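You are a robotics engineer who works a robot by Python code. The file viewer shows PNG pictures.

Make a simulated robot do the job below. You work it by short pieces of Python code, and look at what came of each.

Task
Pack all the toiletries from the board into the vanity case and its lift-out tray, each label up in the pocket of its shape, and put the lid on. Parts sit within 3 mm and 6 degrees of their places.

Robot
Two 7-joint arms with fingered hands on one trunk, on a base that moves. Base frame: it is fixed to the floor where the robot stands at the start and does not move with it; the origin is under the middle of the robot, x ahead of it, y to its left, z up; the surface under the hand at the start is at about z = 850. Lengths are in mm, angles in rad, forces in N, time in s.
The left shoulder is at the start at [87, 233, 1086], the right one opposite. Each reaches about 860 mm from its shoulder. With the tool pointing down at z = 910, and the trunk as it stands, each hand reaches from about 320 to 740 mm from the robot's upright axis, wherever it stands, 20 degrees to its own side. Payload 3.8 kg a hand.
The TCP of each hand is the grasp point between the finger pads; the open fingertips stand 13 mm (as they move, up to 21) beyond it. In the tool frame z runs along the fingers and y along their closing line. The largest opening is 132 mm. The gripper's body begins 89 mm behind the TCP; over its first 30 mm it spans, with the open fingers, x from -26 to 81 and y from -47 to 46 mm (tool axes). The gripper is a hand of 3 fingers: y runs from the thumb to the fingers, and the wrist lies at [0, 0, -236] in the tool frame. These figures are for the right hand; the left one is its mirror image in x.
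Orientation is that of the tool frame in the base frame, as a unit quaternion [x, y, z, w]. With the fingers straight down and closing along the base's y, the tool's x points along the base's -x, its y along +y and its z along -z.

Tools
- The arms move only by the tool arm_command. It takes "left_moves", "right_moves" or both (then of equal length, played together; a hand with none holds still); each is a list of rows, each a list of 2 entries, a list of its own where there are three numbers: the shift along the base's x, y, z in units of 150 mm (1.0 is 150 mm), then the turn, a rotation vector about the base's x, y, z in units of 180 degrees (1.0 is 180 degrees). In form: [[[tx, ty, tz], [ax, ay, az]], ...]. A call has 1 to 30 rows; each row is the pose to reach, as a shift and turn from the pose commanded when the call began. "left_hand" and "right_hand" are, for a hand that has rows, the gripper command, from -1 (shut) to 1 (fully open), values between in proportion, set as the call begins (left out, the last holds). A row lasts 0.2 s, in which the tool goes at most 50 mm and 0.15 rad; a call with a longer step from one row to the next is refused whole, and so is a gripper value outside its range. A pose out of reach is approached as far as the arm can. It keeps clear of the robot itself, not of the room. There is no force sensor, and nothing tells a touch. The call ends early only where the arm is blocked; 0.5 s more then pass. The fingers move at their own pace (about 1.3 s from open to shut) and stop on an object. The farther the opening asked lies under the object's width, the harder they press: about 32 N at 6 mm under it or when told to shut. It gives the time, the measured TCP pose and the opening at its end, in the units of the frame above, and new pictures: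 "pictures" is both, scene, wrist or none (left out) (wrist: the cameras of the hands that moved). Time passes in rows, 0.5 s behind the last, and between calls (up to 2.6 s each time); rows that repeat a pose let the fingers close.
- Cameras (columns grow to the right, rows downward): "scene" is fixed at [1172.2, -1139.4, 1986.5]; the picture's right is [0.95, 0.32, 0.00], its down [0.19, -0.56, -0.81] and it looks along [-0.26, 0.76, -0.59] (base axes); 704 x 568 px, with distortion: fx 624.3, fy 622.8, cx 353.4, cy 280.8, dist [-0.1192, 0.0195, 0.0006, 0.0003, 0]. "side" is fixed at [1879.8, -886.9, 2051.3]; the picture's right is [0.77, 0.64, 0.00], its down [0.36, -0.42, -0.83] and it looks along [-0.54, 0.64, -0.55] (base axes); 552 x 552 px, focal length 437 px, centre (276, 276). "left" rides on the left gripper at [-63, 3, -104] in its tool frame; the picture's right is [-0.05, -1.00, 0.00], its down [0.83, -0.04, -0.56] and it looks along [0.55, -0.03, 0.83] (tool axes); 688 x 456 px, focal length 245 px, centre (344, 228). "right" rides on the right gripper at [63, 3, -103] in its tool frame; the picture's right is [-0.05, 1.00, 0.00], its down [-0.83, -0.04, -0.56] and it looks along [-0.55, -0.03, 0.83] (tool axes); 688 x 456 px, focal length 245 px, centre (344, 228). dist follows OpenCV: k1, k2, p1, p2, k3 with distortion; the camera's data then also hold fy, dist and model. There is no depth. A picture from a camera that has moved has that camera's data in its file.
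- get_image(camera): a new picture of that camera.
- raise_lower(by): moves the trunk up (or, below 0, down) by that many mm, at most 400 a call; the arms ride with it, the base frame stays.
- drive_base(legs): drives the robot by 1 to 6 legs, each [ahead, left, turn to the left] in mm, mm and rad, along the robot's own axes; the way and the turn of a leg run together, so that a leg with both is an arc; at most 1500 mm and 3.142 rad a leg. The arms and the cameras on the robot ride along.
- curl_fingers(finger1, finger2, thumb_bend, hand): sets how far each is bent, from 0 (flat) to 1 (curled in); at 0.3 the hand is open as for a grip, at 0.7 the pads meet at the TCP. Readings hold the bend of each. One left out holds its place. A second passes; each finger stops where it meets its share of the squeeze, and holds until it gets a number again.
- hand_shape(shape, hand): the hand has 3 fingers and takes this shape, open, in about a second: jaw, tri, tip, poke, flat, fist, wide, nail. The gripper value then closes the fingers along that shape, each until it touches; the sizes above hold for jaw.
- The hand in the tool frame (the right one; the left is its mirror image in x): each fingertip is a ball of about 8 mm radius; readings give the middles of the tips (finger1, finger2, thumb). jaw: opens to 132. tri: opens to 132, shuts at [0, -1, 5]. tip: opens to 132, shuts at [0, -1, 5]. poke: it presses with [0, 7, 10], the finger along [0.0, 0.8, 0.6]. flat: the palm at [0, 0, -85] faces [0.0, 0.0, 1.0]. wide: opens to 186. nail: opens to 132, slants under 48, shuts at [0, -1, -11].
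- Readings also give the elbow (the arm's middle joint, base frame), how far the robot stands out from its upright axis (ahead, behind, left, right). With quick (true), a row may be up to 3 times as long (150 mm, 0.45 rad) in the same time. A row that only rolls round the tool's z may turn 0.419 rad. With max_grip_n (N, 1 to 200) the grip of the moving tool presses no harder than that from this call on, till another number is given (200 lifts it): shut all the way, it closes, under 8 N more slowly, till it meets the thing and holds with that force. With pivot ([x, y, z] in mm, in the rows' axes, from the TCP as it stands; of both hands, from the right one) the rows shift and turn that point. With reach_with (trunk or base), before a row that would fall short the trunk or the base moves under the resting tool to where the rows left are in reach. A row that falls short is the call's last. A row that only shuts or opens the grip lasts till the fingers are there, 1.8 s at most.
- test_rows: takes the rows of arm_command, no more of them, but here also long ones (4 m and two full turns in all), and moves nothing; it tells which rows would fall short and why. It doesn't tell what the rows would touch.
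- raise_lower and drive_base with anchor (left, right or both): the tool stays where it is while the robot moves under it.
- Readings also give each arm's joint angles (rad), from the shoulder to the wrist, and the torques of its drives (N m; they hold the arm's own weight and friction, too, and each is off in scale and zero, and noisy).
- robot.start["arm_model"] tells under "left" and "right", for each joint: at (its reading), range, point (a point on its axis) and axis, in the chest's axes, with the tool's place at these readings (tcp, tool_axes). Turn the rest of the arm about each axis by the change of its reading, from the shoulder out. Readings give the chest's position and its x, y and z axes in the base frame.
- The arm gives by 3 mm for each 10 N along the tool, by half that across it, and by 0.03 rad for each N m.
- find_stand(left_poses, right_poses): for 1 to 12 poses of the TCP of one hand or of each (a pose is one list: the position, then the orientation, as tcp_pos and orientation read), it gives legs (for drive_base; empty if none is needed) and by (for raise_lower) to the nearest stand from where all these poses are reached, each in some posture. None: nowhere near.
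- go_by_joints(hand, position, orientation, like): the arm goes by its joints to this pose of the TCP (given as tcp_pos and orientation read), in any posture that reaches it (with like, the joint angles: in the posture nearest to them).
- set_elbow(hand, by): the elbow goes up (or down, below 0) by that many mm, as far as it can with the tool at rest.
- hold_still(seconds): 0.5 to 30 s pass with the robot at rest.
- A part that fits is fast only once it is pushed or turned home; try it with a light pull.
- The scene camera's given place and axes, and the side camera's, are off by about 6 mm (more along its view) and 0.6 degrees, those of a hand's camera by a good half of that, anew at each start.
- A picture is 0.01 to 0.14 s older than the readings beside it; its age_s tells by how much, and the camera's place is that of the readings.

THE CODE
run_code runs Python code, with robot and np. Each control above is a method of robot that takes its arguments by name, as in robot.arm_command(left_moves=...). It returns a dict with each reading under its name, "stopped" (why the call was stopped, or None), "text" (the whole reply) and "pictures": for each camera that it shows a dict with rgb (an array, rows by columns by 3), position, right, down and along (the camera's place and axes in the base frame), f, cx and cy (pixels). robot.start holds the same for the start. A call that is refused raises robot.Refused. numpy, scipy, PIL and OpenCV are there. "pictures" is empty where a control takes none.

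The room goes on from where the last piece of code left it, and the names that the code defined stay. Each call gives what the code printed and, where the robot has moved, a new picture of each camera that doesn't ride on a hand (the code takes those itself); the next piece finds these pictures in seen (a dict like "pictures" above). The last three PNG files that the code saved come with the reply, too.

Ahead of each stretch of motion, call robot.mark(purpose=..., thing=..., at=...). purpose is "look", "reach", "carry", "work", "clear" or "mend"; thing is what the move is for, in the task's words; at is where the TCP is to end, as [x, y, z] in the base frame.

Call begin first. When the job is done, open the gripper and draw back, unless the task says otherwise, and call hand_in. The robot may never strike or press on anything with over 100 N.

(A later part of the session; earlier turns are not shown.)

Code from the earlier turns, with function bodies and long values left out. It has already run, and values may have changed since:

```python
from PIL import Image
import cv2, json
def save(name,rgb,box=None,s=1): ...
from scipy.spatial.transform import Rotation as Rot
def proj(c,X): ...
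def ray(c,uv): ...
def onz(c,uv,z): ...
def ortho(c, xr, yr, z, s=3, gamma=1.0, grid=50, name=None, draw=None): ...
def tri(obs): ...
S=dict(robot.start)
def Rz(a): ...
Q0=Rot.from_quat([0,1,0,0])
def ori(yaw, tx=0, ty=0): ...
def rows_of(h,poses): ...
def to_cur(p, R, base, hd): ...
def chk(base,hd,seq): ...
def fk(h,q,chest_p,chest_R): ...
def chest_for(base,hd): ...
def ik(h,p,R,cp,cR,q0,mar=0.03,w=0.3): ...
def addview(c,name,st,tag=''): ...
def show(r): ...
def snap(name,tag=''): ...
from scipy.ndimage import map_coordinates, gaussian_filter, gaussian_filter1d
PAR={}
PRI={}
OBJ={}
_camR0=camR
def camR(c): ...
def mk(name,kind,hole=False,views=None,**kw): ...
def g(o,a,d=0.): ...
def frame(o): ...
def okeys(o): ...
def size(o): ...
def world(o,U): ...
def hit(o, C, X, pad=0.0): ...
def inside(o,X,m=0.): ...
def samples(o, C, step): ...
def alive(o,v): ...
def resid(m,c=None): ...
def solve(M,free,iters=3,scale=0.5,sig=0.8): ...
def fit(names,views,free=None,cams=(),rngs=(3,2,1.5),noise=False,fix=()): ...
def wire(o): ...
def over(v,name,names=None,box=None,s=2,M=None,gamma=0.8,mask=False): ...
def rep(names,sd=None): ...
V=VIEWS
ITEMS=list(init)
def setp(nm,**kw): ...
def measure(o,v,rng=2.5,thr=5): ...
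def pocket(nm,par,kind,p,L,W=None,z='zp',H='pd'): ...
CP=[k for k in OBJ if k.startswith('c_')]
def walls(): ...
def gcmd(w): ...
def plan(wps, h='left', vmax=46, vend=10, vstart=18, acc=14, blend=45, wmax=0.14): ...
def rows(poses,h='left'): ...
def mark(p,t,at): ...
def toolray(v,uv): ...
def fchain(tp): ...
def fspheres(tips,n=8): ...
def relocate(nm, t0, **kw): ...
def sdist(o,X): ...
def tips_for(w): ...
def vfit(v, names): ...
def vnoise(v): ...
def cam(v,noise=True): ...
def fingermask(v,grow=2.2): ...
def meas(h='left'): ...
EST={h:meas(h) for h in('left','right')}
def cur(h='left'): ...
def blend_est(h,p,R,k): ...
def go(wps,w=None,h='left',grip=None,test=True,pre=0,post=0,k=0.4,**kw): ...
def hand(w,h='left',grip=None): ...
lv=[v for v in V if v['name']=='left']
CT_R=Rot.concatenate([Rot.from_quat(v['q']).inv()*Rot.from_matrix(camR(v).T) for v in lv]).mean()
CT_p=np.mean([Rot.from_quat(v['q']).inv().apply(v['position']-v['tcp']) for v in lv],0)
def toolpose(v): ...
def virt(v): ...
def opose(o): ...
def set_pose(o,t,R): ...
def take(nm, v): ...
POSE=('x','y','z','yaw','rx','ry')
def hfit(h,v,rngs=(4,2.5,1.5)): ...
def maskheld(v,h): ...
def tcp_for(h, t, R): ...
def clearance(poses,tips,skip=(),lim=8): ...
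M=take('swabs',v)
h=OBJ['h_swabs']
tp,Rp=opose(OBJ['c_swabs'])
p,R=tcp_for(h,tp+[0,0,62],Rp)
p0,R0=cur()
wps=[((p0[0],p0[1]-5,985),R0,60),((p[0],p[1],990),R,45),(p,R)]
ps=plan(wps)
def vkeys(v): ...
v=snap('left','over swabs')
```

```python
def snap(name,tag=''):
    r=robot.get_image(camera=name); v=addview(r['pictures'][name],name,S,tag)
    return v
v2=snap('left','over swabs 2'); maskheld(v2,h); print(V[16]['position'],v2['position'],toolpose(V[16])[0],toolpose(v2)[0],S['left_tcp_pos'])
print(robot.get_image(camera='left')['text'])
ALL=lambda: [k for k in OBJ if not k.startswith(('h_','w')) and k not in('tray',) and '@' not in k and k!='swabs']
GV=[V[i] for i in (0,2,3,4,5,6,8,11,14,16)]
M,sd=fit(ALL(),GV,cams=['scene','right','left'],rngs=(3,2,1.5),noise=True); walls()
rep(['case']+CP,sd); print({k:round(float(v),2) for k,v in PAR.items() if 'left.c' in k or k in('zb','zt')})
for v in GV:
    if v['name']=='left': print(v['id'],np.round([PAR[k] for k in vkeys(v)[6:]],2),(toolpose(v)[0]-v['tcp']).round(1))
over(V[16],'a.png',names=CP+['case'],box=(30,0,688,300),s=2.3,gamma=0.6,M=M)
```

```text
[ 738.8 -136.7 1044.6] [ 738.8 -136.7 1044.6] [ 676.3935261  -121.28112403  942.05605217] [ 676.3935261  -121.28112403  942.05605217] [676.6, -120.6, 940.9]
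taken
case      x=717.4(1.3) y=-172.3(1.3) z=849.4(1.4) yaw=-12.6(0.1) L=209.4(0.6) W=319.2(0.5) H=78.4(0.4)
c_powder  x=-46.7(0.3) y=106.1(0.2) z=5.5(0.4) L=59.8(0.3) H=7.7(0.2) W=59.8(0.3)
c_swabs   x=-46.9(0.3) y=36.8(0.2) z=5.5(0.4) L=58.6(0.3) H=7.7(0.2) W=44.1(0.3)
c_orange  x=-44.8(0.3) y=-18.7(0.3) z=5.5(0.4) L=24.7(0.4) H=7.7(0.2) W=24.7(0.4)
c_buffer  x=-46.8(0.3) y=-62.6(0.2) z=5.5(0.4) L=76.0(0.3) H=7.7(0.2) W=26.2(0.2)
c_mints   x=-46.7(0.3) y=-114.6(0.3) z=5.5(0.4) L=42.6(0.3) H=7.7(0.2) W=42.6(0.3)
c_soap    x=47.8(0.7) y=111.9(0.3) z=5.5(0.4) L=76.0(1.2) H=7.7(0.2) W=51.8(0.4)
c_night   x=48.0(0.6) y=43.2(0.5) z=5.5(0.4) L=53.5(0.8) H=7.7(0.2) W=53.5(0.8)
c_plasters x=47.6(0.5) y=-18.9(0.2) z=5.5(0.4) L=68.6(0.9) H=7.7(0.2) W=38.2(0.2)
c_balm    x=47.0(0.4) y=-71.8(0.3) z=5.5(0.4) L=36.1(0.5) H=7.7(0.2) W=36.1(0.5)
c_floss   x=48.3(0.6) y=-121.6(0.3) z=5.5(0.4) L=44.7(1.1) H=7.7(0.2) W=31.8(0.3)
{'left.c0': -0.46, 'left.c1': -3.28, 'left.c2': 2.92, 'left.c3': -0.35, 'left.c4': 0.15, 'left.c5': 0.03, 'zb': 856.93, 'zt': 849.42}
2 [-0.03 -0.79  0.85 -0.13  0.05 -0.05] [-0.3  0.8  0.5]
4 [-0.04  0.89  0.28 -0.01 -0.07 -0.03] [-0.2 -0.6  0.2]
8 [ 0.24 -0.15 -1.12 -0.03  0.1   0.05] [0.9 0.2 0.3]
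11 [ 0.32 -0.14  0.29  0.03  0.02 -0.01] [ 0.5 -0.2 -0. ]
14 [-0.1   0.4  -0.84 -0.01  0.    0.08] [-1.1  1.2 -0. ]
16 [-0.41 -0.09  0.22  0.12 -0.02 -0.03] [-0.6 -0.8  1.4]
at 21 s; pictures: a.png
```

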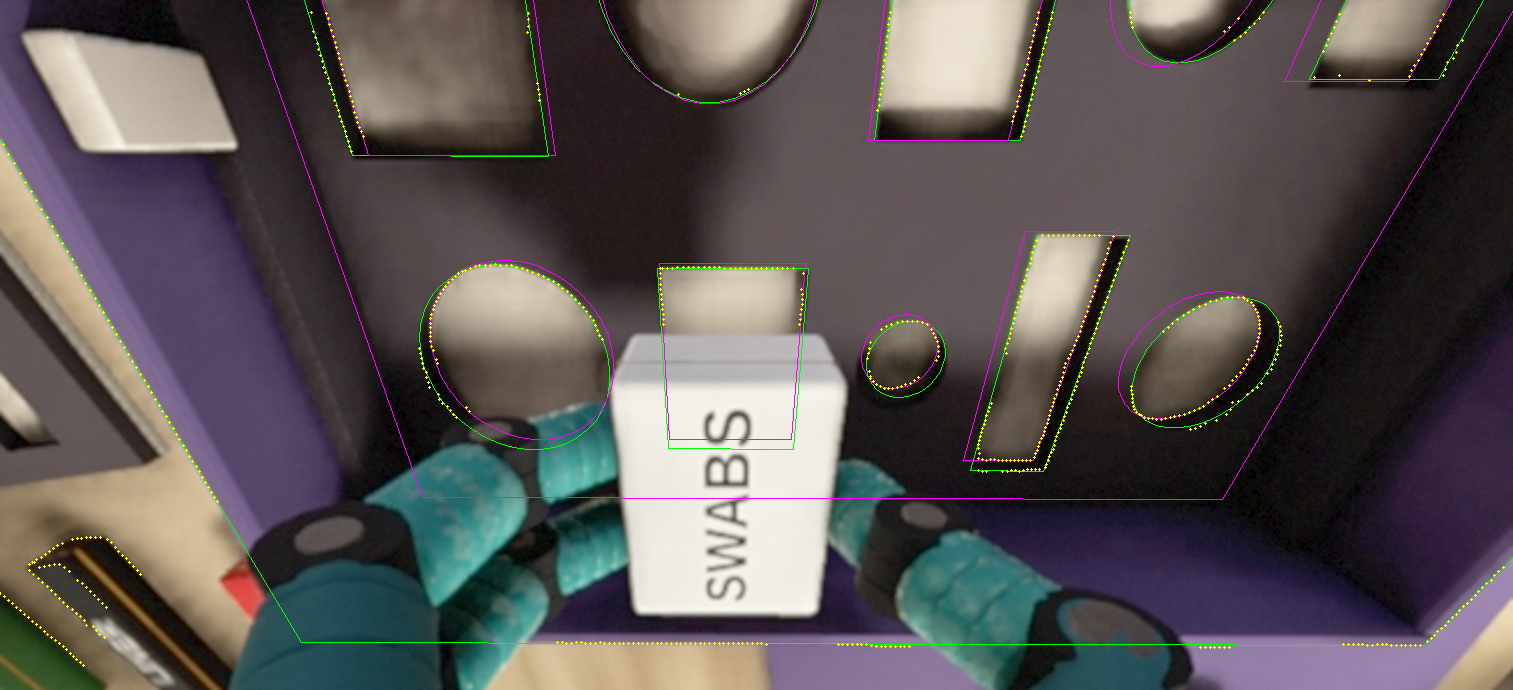

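```python
def held_update(h,v,show=True):
    f=hfit(h,v); d=f-h['fit0']; est=h['ref']+d*np.array([1,1,1,1,0.7,0.7]); setp(h['name'],**dict(zip(POSE,est))); maskheld(v,h)
    if show: print('slip',d.round(2))
    return d
def offset(h,v,pk):
    # held thing's bottom centre in the pocket's frame (z over the pocket floor)
    pt,Rt=toolpose(v); Hh=Rt*Q0.inv(); th,Rh=opose(h); tp,Rp=opose(OBJ[pk])
    return Rp.inv().apply(Hh.apply(th)+pt-tp).round(2),np.degrees((Rp.inv()*Hh*Rh).as_rotvec()).round(2)
def locate(v,names,rngs=(3,2,1.5)):
    M,sd=fit(names,[v],free=vkeys(v)[6:],rngs=rngs); EST[v['name']]=toolpose(v)
    r=np.concatenate([resid(m) for m in M]); print('view',v['id'],'n',len(r),'mad',np.median(np.abs(r)).round(2),'corr',np.round([PAR[k] for k in vkeys(v)[6:]],2),'vs reading',(EST[v['name']][0]-v['tcp']).round(1)); return M
v=V[16]; held_update(h,v); locate(v,CP); print(offset(h,v,'c_swabs'))
tp,Rp=opose(OBJ['c_swabs']); p,R=tcp_for(h,tp+[0,0,PAR['pd']+5],Rp)
print(clearance(plan([(p-[0,0,13],R)]),tips_for(50),lim=15))
mark('carry','swabs',p)
go([(p,R)],vmax=25,vend=6)
v=snap('left','low swabs'); held_update(h,v); M=locate(v,CP); print(offset(h,v,'c_swabs'))
over(v,'a.png',names=CP,box=(30,0,688,330),s=2.3,gamma=0.6,M=M)
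```

```text
slip [-0.25 -0.49  0.35  0.01  0.36 -0.27]
view 16 n 585 mad 0.14 corr [-0.4  -0.05  0.23  0.09 -0.   -0.02] vs reading [-0.6 -0.7  1.4]
(array([-2.49,  2.25, 61.93]), array([ 0.45, -0.07, -0.16]))
{}
t=22.3 rows=4 tcp=[ 678.2 -124.9  893.2] err=[ 0.2 -1.   0.1] rot=[-0.19  0.08  0.04] w=37.3 tips=[[-12.1, 26.6, 4.5], [11.9, 26.3, 5.5], [0.2, -27.1, 4.1]] stop=None
slip [-0.12 -0.49  0.42  0.15  0.35 -0.18]
view 18 n 548 mad 0.31 corr [-0.33  0.54 -0.62 -0.07 -0.04 -0.04] vs reading [0.  0.4 0. ]
(array([ 0.45, -0.65, 12.95]), array([-0.23,  0.1 ,  0.06]))
at 22 s; pictures: scene, side, a.png
```

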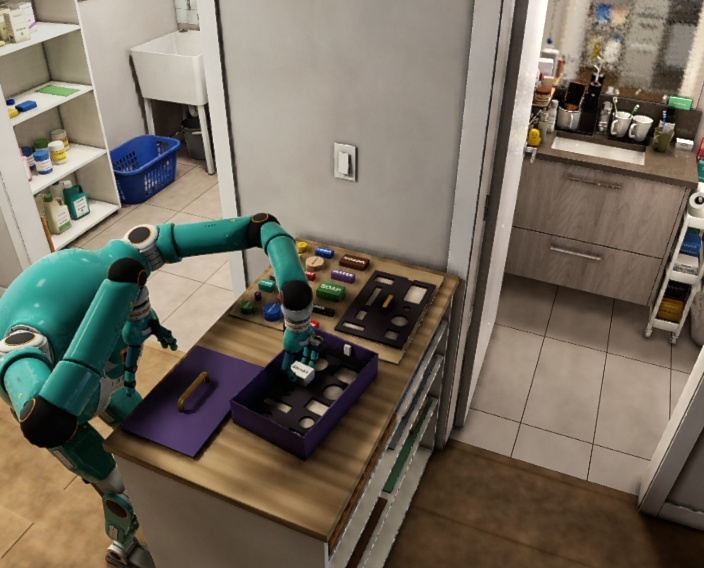

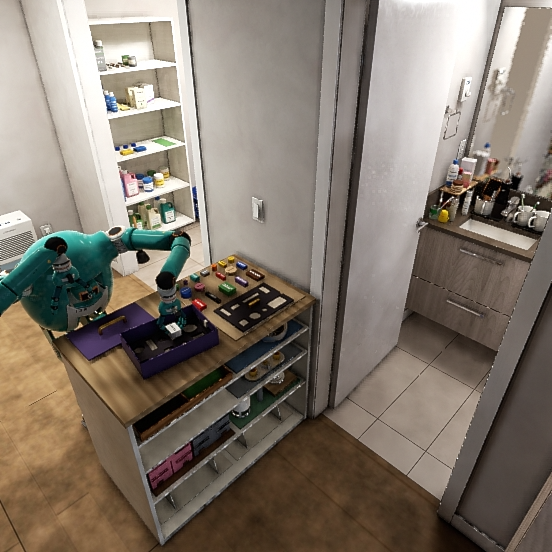

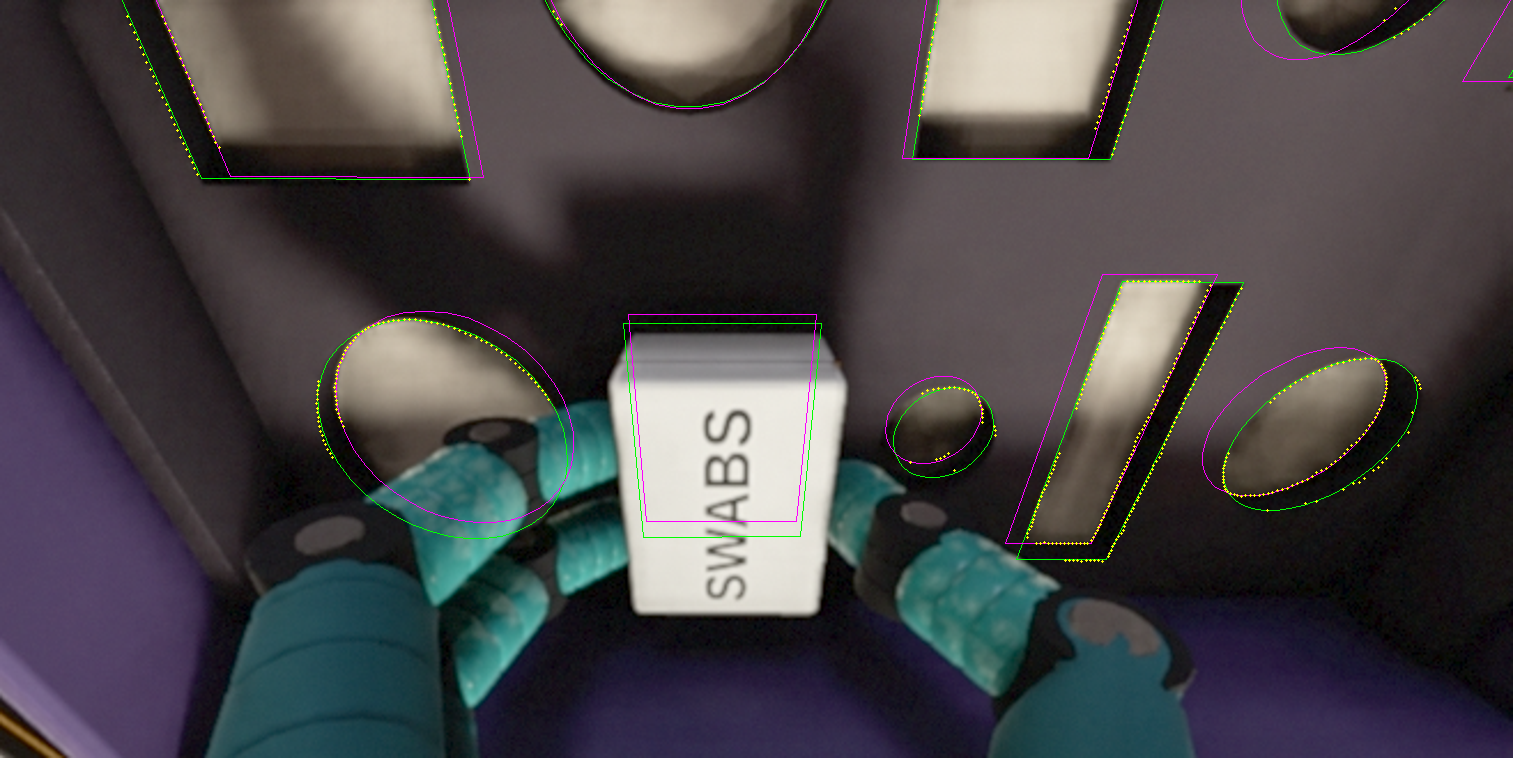

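```python
p,R=tcp_for(h,tp+[0,0,0.8],Rp)
mark('carry','swabs',p)
go([(p,R)],vmax=6,vend=4,vstart=6)
v=snap('left','in swabs'); held_update(h,v); M=locate(v,CP); print(offset(h,v,'c_swabs'))
over(v,'a.png',names=CP,box=(130,40,600,330),s=3,gamma=0.55,M=M)
```

```text
t=23.3 rows=3 tcp=[ 677.8 -125.6  880.5] err=[-0.1 -1.8 -0.6] rot=[-0.12 -0.32  0.06] w=37.3 tips=[[-12.1, 26.6, 4.5], [11.9, 26.3, 5.5], [0.0, -28.3, 4.0]] stop=None
slip [-0.07 -0.54  0.32  0.02  0.32 -0.18]
view 19 n 528 mad 0.43 corr [-1.26  0.66 -0.44  0.02 -0.02 -0.  ] vs reading [0.7 1.2 0.8]
(array([ 0.9 , -0.5 ,  0.97]), array([-0.06, -0.2 , -0.04]))
at 23 s; pictures: scene, side, a.png
```

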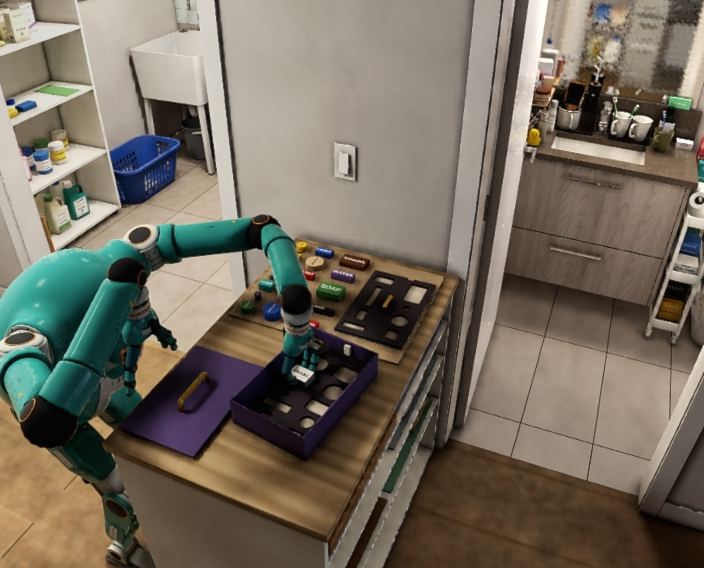

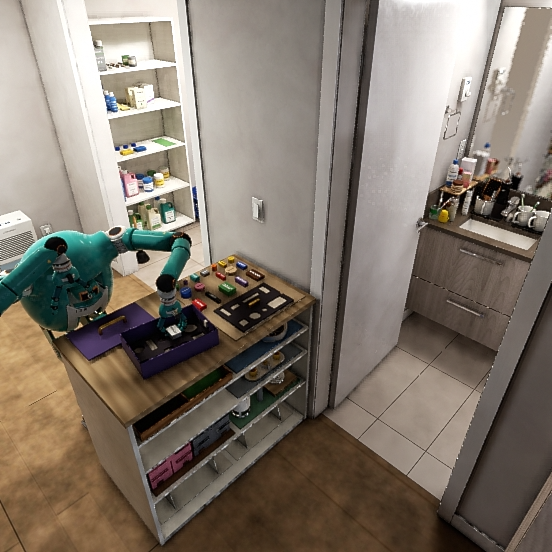

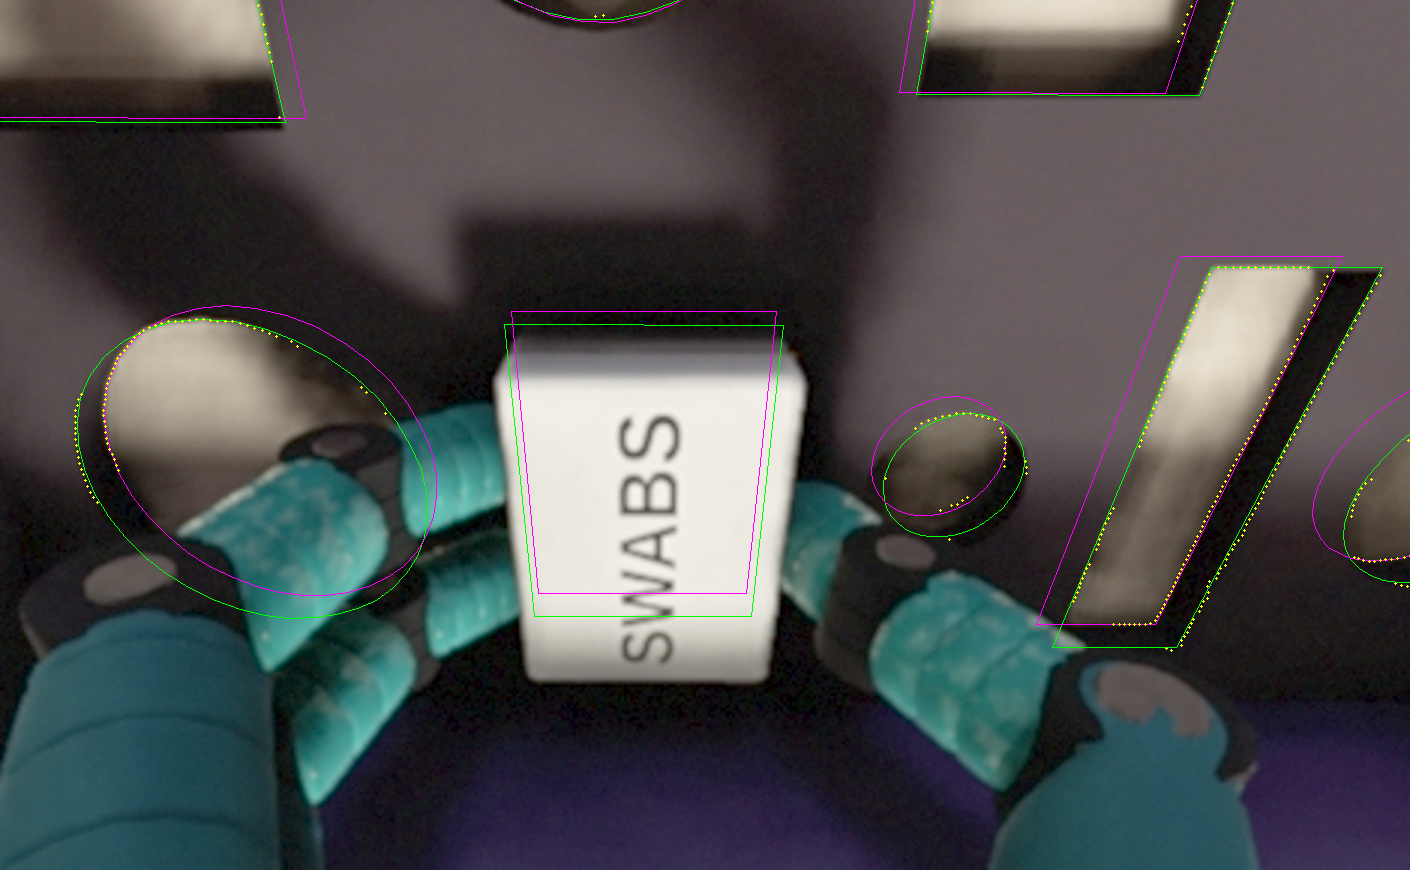

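```python
PAR['rowN']=-47.; PAR['rowF']=47.5
for k in CP: OBJ[k]['k']['x']='rowN' if g(OBJ[k],'x')<0 else 'rowF'
setp('c_orange',L=27.5)
GV=[V[i] for i in (0,2,3,4,5,6,8,11,14,16,18,19)]
M,sd=fit(ALL(),GV,cams=['scene','right','left'],rngs=(2.5,2,1.5),noise=True); walls()
rep(['case']+CP,sd); print({k:round(float(v),2) for k,v in PAR.items() if 'left.c' in k or k in('zb','zt')})
def casept(v,uv,**kw):
    R,t=frame(OBJ['case']); c=cam(v); o_=R.T@(c['position']-t); d=R.T@ray(c,uv); (a,val),=kw.items(); i='xyz'.index(a); return (o_+d*(val-o_[i])/d[i]).round(1)
ims=[over(V[i],None,names=[],box=(0,0,240,290),s=3,gamma=0.45) for i in(16,19)]
I=Image.new('RGB',(1440,870)); I.paste(ims[0],(0,0)); I.paste(ims[1],(720,0)); I.save('a.png')
ims=[over(V[i],None,names=[],box=(448,0,688,290),s=3,gamma=0.4) for i in(16,19)]
I=Image.new('RGB',(1440,870)); I.paste(ims[0],(0,0)); I.paste(ims[1],(720,0)); I.save('b.png')
```

```text
case      x=717.6(1.3) y=-172.8(1.3) z=849.4(1.4) yaw=-12.5(0.1) L=209.2(0.5) W=319.2(0.5) H=78.7(0.4)
c_powder  x=-46.6(0.2) y=106.1(0.2) z=5.3(0.4) L=59.8(0.2) H=8.3(0.1) W=59.8(0.2)
c_swabs   x=-46.6(0.2) y=36.8(0.2) z=5.3(0.4) L=58.4(0.2) H=8.3(0.1) W=44.3(0.3)
c_orange  x=-46.6(0.2) y=-17.6(0.2) z=5.3(0.4) L=28.7(0.2) H=8.3(0.1) W=28.7(0.2)
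c_buffer  x=-46.6(0.2) y=-62.6(0.2) z=5.3(0.4) L=76.1(0.2) H=8.3(0.1) W=26.3(0.1)
c_mints   x=-46.6(0.2) y=-114.8(0.2) z=5.3(0.4) L=42.9(0.2) H=8.3(0.1) W=42.9(0.2)
c_soap    x=47.8(0.3) y=111.8(0.2) z=5.3(0.4) L=76.7(1.1) H=8.3(0.1) W=52.3(0.1)
c_night   x=47.8(0.3) y=43.3(0.4) z=5.3(0.4) L=54.2(0.6) H=8.3(0.1) W=54.2(0.6)
c_plasters x=47.8(0.3) y=-18.9(0.1) z=5.3(0.4) L=69.5(0.9) H=8.3(0.1) W=38.3(0.1)
c_balm    x=47.8(0.3) y=-71.9(0.2) z=5.3(0.4) L=36.9(0.4) H=8.3(0.1) W=36.9(0.4)
c_floss   x=47.8(0.3) y=-121.8(0.3) z=5.3(0.4) L=43.9(0.8) H=8.3(0.1) W=32.3(0.2)
{'left.c0': -0.11, 'left.c1': -2.95, 'left.c2': 3.16, 'left.c3': -0.3, 'left.c4': 0.19, 'left.c5': -0.01, 'zb': 856.77, 'zt': 849.45}
at 23 s; pictures: a.png, b.png
```

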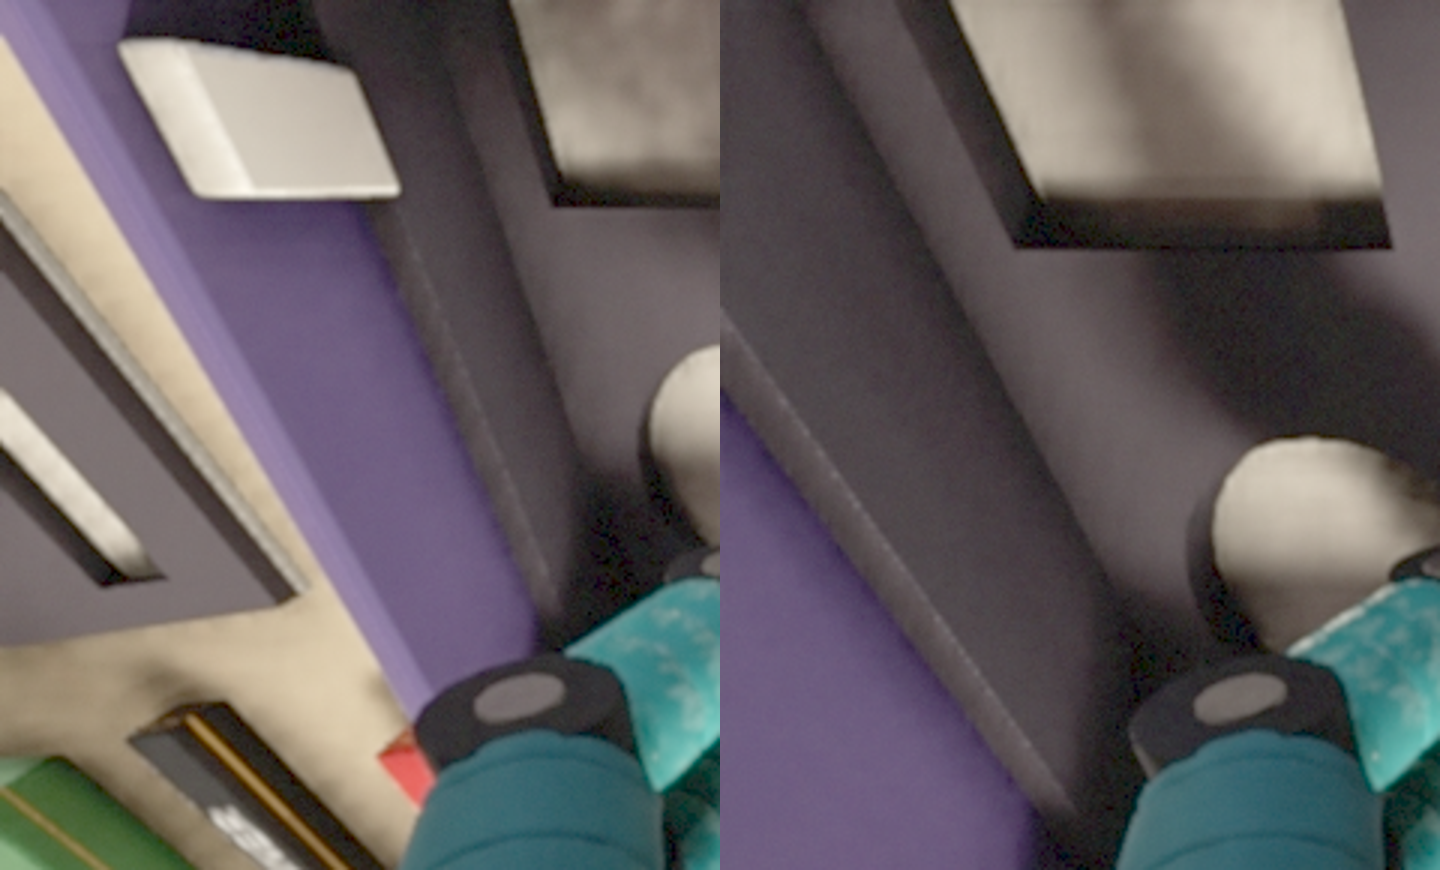

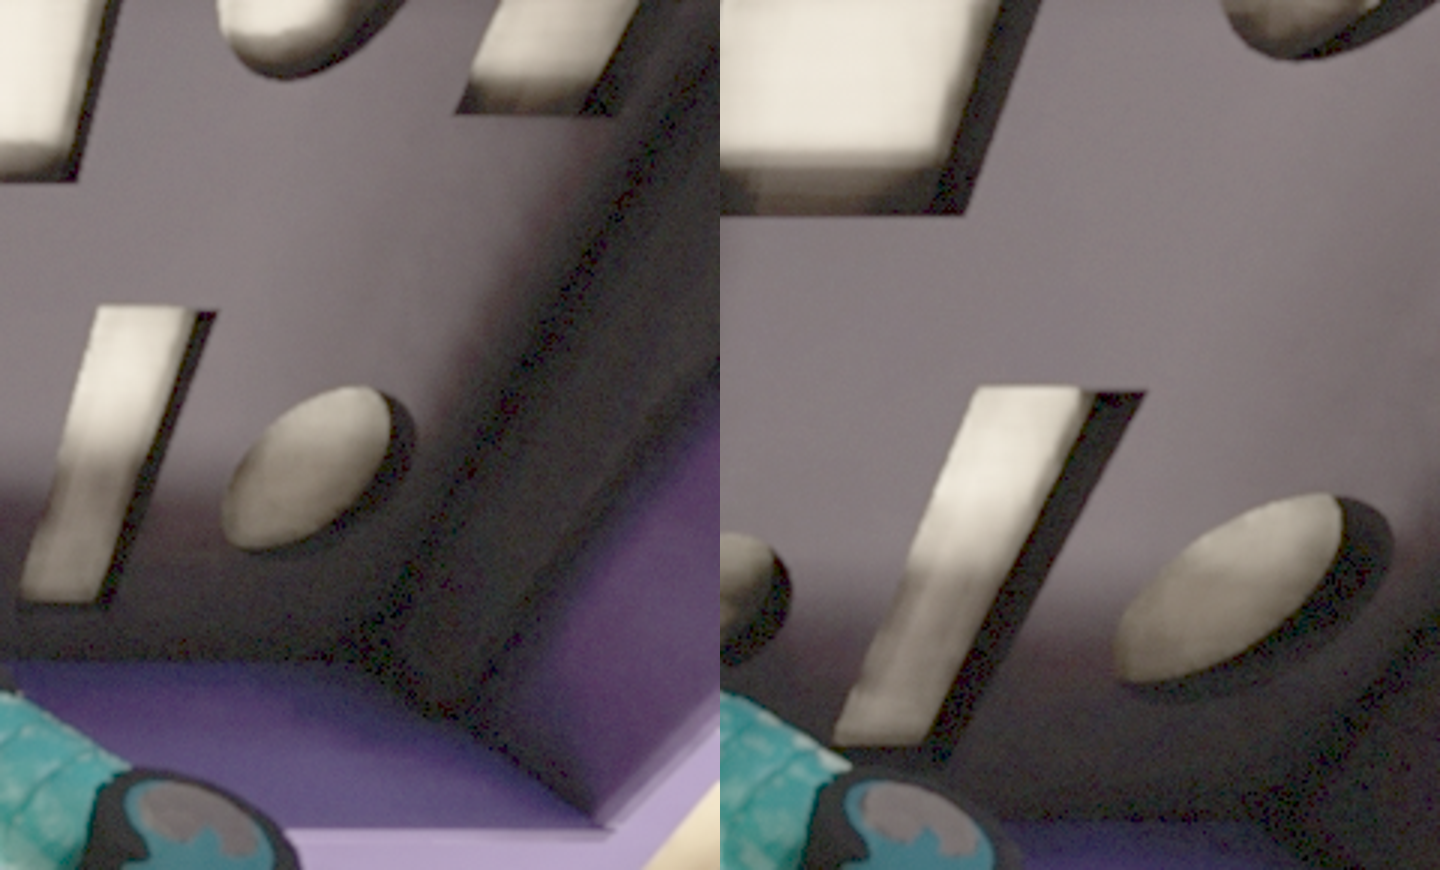

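```python
zf=PAR['zp']+PAR['pd']; Hc=g(OBJ['case'],'H')
A=lambda x,y:(x/3,y/3); B=lambda x,y:((x-720)/3,y/3); A2=lambda x,y:(448+x/3,y/3); B2=lambda x,y:(448+(x-720)/3,y/3)
print('ledge foot',casept(V[16],A(520,290),z=zf),casept(V[19],B(980,330),z=zf),casept(V[19],B(1100,555),z=zf))
print('ledge top inner',[casept(V[16],A(490,430),y=y) for y in(147,149)],[casept(V[19],B(900,575),y=y) for y in(147,149)])
print('ledge top outer',[casept(V[16],A(470,450),y=y) for y in(153,155)],[casept(V[19],B(880,605),y=y) for y in(153,155)])
print('rim outer',casept(V[16],A(200,355),z=Hc),'inner',casept(V[16],A(232,350),z=Hc))
print('key top',[casept(V[16],A(*u),z=z) for z in(70,74) for u in[(120,42),(195,197),(252,197),(178,40)]],'key foot',casept(V[16],A(402,194),y=147))
print('near rim',casept(V[16],A2(450,829),z=Hc),casept(V[16],A2(450,843),z=Hc),'corner',casept(V[16],A2(612,829),z=Hc),'foot near wall',casept(V[16],A2(200,660),z=zf),casept(V[19],B2(1100,822),z=zf))
print('right ledge foot',casept(V[16],A2(500,405),z=zf),casept(V[19],B2(1380,700),z=zf),'top outer',casept(V[16],A2(600,510),y=-154))
```

```text
ledge foot [ -5.8 150.1  13.7] [ -1.2 148.5  13.7] [-36.3 148.6  13.7]
ledge top inner [array([-27.1, 147. ,  43.7]), array([-27.8, 149. ,  41. ])] [array([-25.5, 147. ,  43.8]), array([-26.2, 149. ,  42.2])]
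ledge top outer [array([-31.1, 153. ,  43.3]), array([-31.9, 155. ,  40.6])] [array([-30. , 153. ,  43.4]), array([-30.9, 155. ,  41.9])]
rim outer [ -7.  158.7  78.7] inner [ -6.3 153.7  78.7]
key top [array([ 27.9, 154.5,  70. ]), array([ 11.7, 155.6,  70. ]), array([ 11.7, 147.7,  70. ]), array([ 28.1, 147.1,  70. ]), array([ 27.5, 150.8,  74. ]), array([ 11.8, 151.8,  74. ]), array([ 11.8, 144.1,  74. ]), array([ 27.7, 143.6,  74. ])] key foot [ 11.7 147.   41.8]
near rim [-100.8 -123.9   78.7] [-105.  -126.4   78.7] corner [-100.6 -158.5   78.7] foot near wall [ -99.4 -107.    13.7] [-100.1 -117.2   13.7]
right ledge foot [ -29.  -148.8   13.7] [ -66.8 -154.8   13.7] top outer [ -43.7 -154.    41.4]
at 23 s; pictures: none, as the robot has not moved
```

```python
PAR['wall']=5.; walls()
for nm,kw in dict(wl0=dict(x=0,y=151.5,z=0,L=200,W=6,H=42),wl1=dict(x=0,y=-151.5,z=0,L=200,W=6,H=42),wkey=dict(x=19.8,y=151,z=42,L=16.4,W=7,H=29.5)).items(): mk(nm,'box',**kw)['parent']='case'
OBJ['case']['ignore']=['w0','w1','w2','w3','wl0','wl1','wkey']
def placed(nm,pk,t0):
    o=OBJ[nm]; P_=OBJ[pk]; kw=dict(L=o['k']['L'],H=o['k']['H'])
    if o['kind']=='box': kw['W']=o['k']['W']; kw['yaw']=g(P_,'yaw')
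    n=mk('p_'+nm,o['kind'],x=g(P_,'x'),y=g(P_,'y'),z=P_['k']['z'],**kw); n['parent']=P_['parent']; n['t0']=t0; n['white']=o.get('white'); n['nobot']=True; n['zlo']=0.5
    P_['t1']=t0-1; DONE.append(nm); return n
DONE=[]
def grasp_pose(nm,yaw=None,below=5,s=0):
    o=OBJ[nm]; yaw=g(o,'yaw') if yaw is None else yaw; R=ori(yaw)
    hgt=max(g(o,'H')-below,10.5)
    return np.array([g(o,'x'),g(o,'y'),PAR['zb']+hgt+4.6])+R.apply([0,s,0]),R
def leave_to(p,R,zsafe=975,w=None,**kw):
    p0,R0=cur()
    wps=[((p0[0],p0[1],zsafe),R0,25),((p[0],p[1],max(zsafe,p[2]+15)),R,45),(p,R)]
    ps=plan(wps); c=clearance(ps,S['left_fingertips'],lim=6); print('clear',c)
    return go(wps,w=w,**kw)
mark('clear','swabs',cur()[0]); hand(50)
placed('swabs','c_swabs',len(V))
p,R=grasp_pose('plasters'); hv=p+[0,0,55]
mark('reach','plasters',hv); leave_to(hv,R,zsafe=965)
v=snap('left','hover plasters')
def BOARD(): return [k for k in ITEMS if OBJ[k]['t1']>1e8]
M=locate(v,BOARD()); over(v,'a.png',names=BOARD()+['p_swabs'],s=2.1,M=M,gamma=0.7)
```

```text
t=24.5 tcp=[677.9, -125.6, 880.4] w=48.9 tips=[[-12.0, 32.5, 5.6], [11.7, 32.7, 6.9], [-0.2, -33.5, 3.6]] bend=[0.55, 0.55, 0.55] stop=None
clear {}
t=26.9 rows=10 tcp=[611.8  67.5 929.8] err=[-0.2 -0.6  0.1] rot=[-0.21  0.47  0.03] w=49.1 tips=[[-12.0, 32.5, 5.6], [11.7, 32.7, 6.9], [-0.2, -33.5, 3.6]] stop=None
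view 20 n 956 mad 0.4 corr [-1.17 -0.31  0.75  0.18 -0.08  0.  ] vs reading [-0.   0.3 -0.2]
at 27 s; pictures: scene, side, a.png
```

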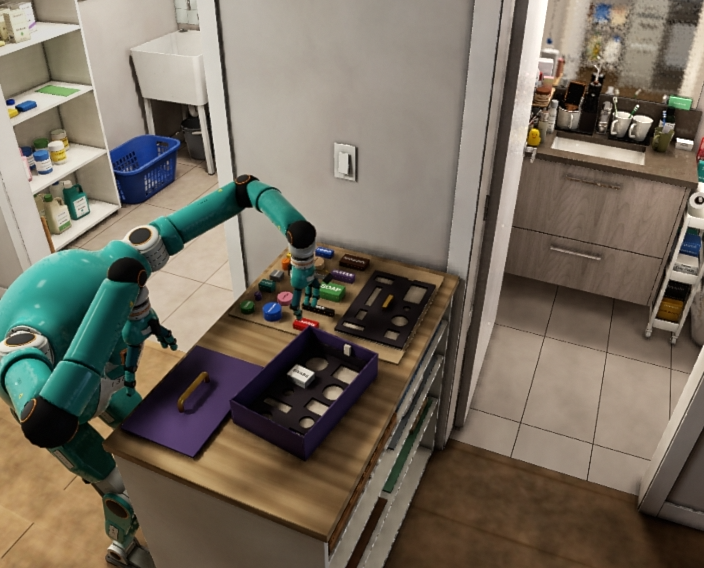

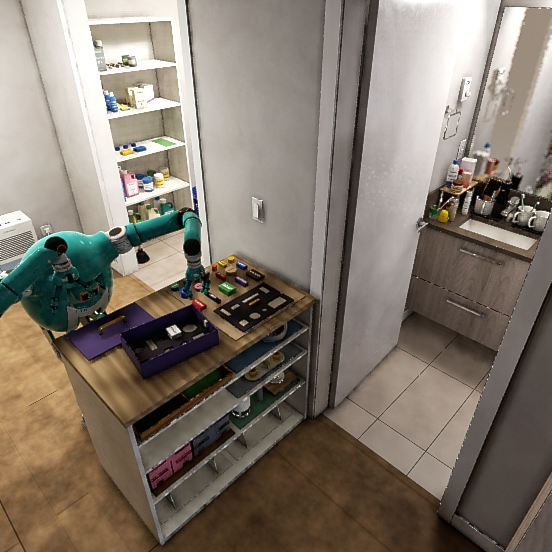

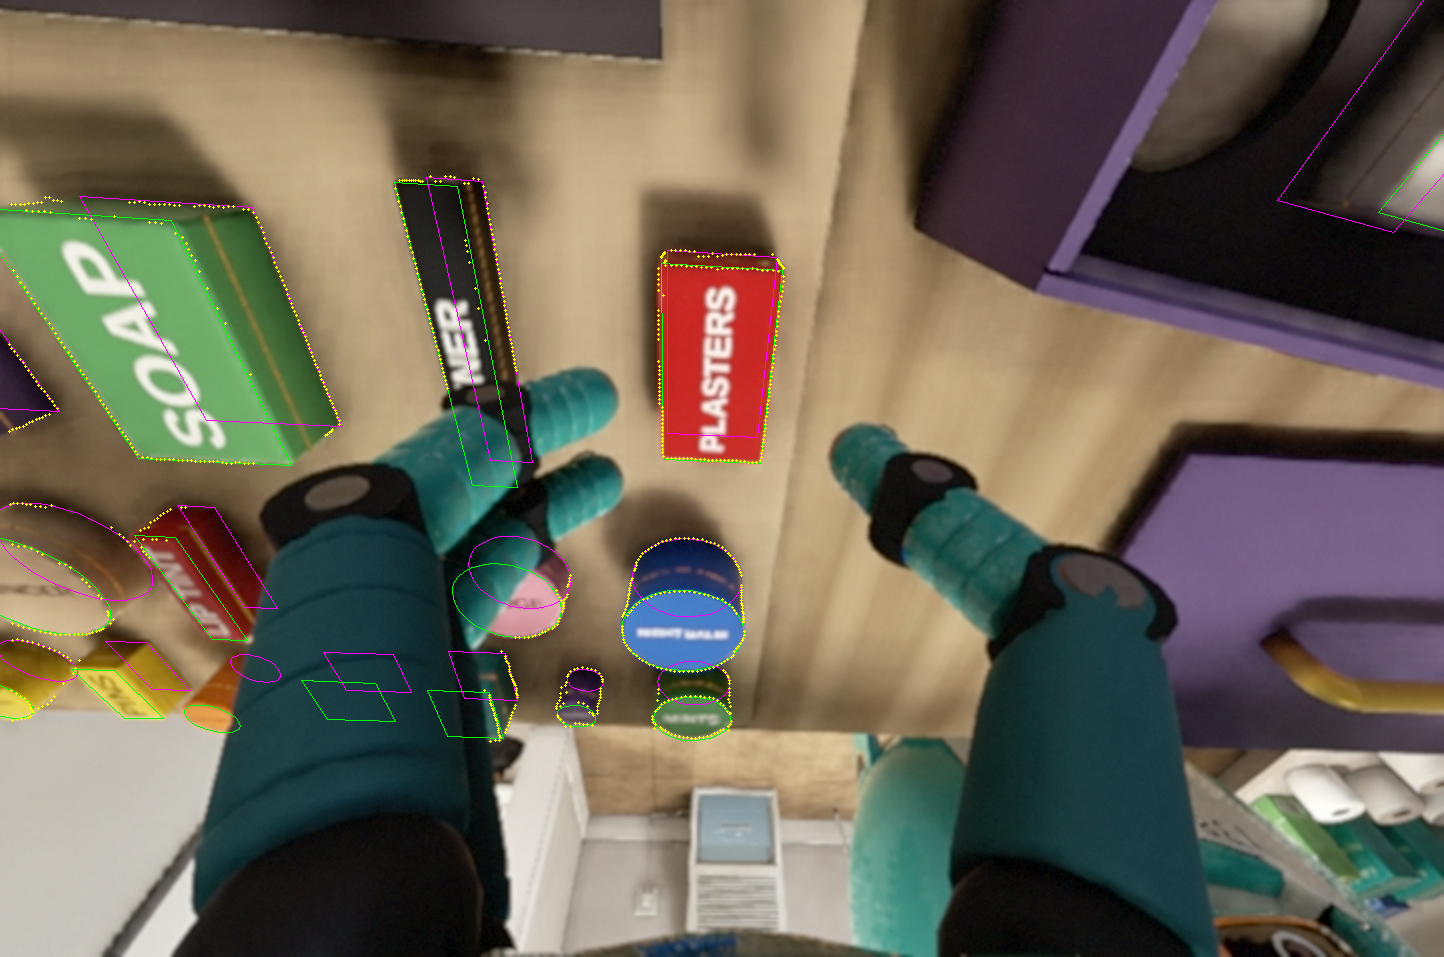

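```python
def topmatch(o,v,va):
    # agreement of the top face between two views, and the best shift (mm)
    s=size(o); a=np.arange(-s[0]-12,s[0]+12,0.7); b=np.arange(-s[1]-12,s[1]+12,0.7); A_,B_=np.meshgrid(a,b,indexing='ij')
    X=world(o,np.stack([A_/s[0],B_/s[1],np.ones_like(A_)],-1).reshape(-1,3)); out=[]; ok=np.ones(len(X),bool)
    for w in(v,va):
        uv=proj(cam(w),X); ii=np.clip(uv,0,[687,455]).astype(int); ok&=fingermask(w)[ii[:,1],ii[:,0]]==0
        c=w['rgb'][ii[:,1],ii[:,0]].astype(float)+8; out.append(c/c.sum(1,keepdims=True))
    ins=inside(o,X,2.)&ok
    return float((np.abs(out[0][ins]-np.median(out[1][ins],0)).sum(1)<0.15).mean()/max(1e-6,(np.abs(out[1][ins]-np.median(out[1][ins],0)).sum(1)<0.15).mean()))
def descend(nm,p,R,w=None,lim=6,tips=None):
    va=V[-1]; o=OBJ[nm]
    print('clear',clearance(plan([(p,R)])[1:],tips or (tips_for(w) if w else S['left_fingertips']),lim=lim))
    mark('reach',NAME.get(nm,nm),p); go([(p,R)],w=w,vmax=28,vend=7)
    v=snap('left','pre '+nm); rest=[k for k in BOARD() if k!=nm]
    if len(rest)>2: locate(v,rest)
    ks=[o['k'][a] for a in('x','y','yaw') if a in o['k']]; old=[PAR[k] for k in ks]
    M,sd=fit([nm],[v],free=ks,rngs=(4,2.5,1.5)); d=np.array([PAR[k] for k in ks])-old
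    for k,x in zip(ks,old): PAR[k]=x
    inl=sum(len(m['U']) for m in M); tm=topmatch(o,v,va); print('pre-check shift',d.round(1),'edges',inl,'match',round(tm,2))
    over(v,'a.png',names=[nm],box=(170,60,520,320),s=3,M=M,gamma=0.7)
    assert np.abs(d[:2]).max()<2.0 and inl>25 and tm>0.85,'not where expected'
NAME=dict(tint='lip tint',night='night balm',balm='lip balm',orange='orange jar',glitter='glitter')
def grip(nm,force=12):
    mark('reach',NAME.get(nm,nm),cur()[0]); hand(0,grip=force)
    v=snap('left','grip '+nm); M=take(nm,v); over(v,'b.png',names=[nm],box=(170,60,520,320),s=3,M=M,gamma=0.7)
    return OBJ['h_'+nm]
def CASE(): return [k for k in OBJ if k.startswith(('c_','p_','t_')) and OBJ[k]['t1']>1e8 and '@' not in k]
def carry(nm,pk,Rt=None,hover=62,zsafe=985,via=None,off=(0,0)):
    h=OBJ['h_'+nm]; tp,Rp=opose(OBJ[pk]); p,R=tcp_for(h,tp+Rp.apply([off[0],off[1],hover]),Rp if Rt is None else Rt); p0,R0=cur()
    wps=[((p0[0],p0[1],zsafe),R0,60)]+(via or [])+[((p[0],p[1],max(zsafe+5,p[2]+20)),R,45),(p,R)]
    print('clear',clearance(plan(wps)[1:],S['left_fingertips'],lim=8))
    mark('carry',NAME.get(nm,nm),p); go(wps)
    v=snap('left','over '+nm); d=held_update(h,v); M=locate(v,CASE()); print(offset(h,v,pk))
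    over(v,'c.png',names=CASE(),s=2.1,gamma=0.6,M=M); return v
p,R=grasp_pose('plasters'); descend('plasters',p,R,w=46); h=grip('plasters')
```

```text
clear {'plasters': 5.9}
t=28.2 rows=4 tcp=[611.7  68.5 875.6] err=[-0.3  0.4  0.9] rot=[ 0.11 -0.12  0.03] w=46.4 tips=[[-11.7, 31.0, 5.5], [12.5, 31.6, 4.6], [0.3, -32.1, 4.0]] stop=None
view 21 n 499 mad 0.44 corr [ 0.52  0.07 -0.01  0.23 -0.13 -0.03] vs reading [-0.4  1.3 -0.2]
pre-check shift [ 0.5 -0.  -0.5] edges 172 match 1.05
t=29.3 tcp=[611.9, 68.7, 875.7] w=33.1 tips=[[-12.1, 22.6, 4.8], [12.6, 24.1, 5.7], [0.1, -25.0, 4.2]] bend=[0.61, 0.61, 0.6] stop=None
view err [ 0.55  0.14  0.05  0.22 -0.15 -0.02] in hand [  0.91  -2.74 -18.68   0.24  -0.29   0.31] 6dof [ 1.390e+00 -2.890e+00 -1.796e+01  1.000e-02 -6.700e-01 -5.100e-01]
at 29 s; pictures: scene, side, a.png, b.png
```

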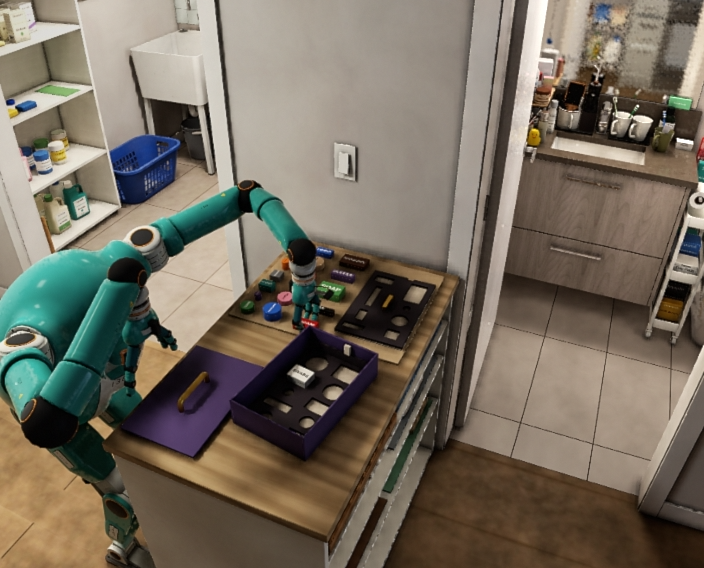

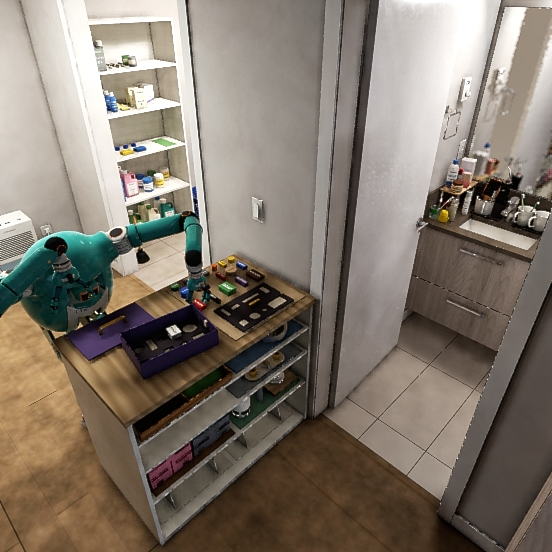

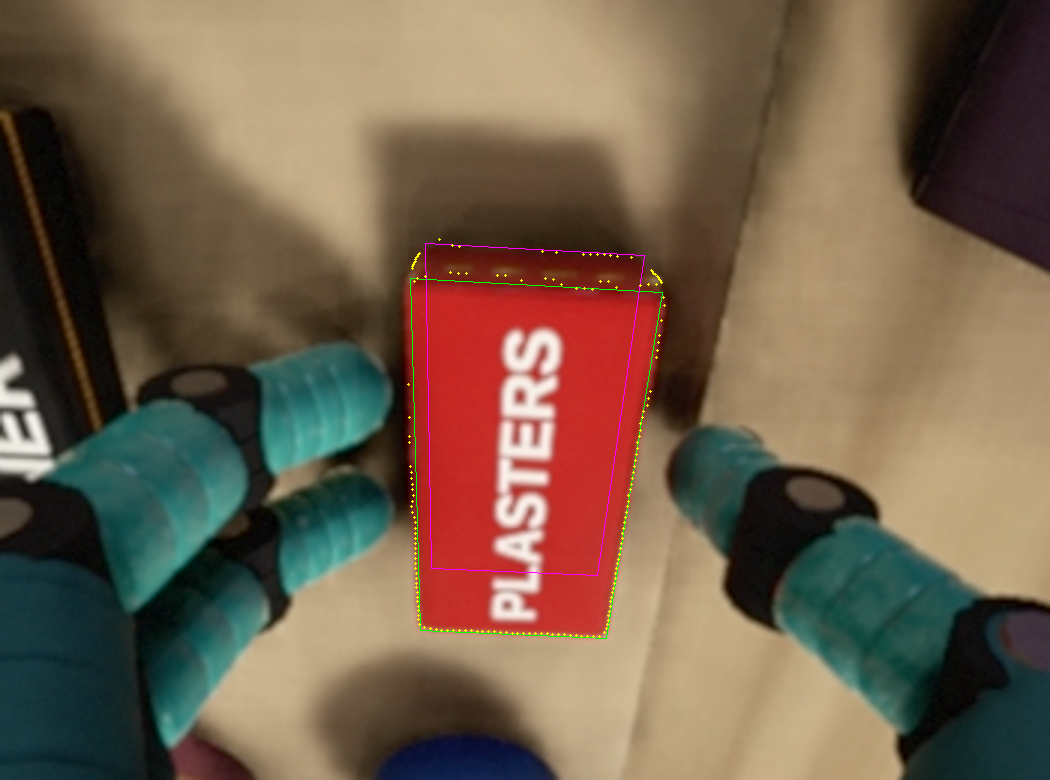

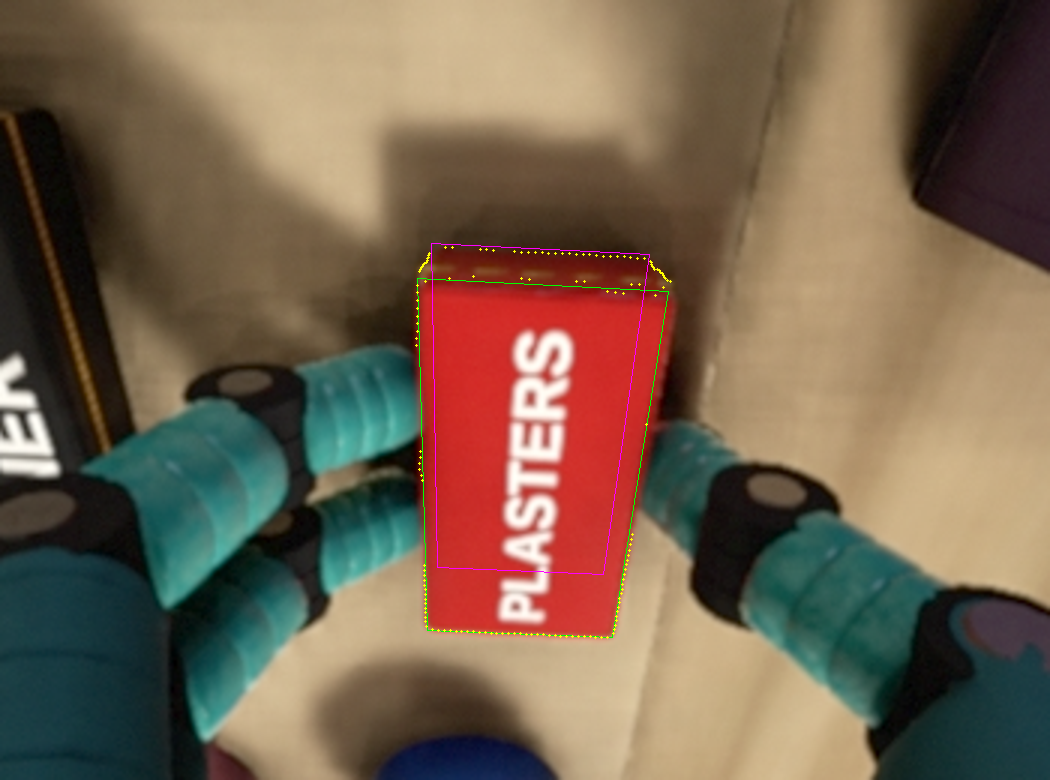

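```python
np.set_printoptions(suppress=True,linewidth=150)
v=carry('plasters','c_plasters',zsafe=975)
over(virt(v),'b.png',names=['h_plasters'],box=(170,60,520,320),s=3,M=h['M'],gamma=0.6)
```

```text
clear {}
t=32.5 rows=13 tcp=[ 760.4 -199.5  934.9] err=[ 0.7 -0.8 -0.5] rot=[0.01 0.34 0.04] w=33.4 tips=[[-12.1, 22.6, 4.8], [12.4, 23.9, 4.7], [0.2, -24.9, 2.8]] stop=None
slip [-1.27  0.07 -0.16  0.71 -0.81  1.71]
view 23 n 561 mad 0.25 corr [ 1.19  0.72  0.17 -0.07  0.05 -0.02] vs reading [1.4 0.6 0.8]
(array([ 0.7 ,  0.35, 62.09]), array([-0.74,  1.49,  0.72]))
at 32 s; pictures: scene, side, c.png, b.png
```

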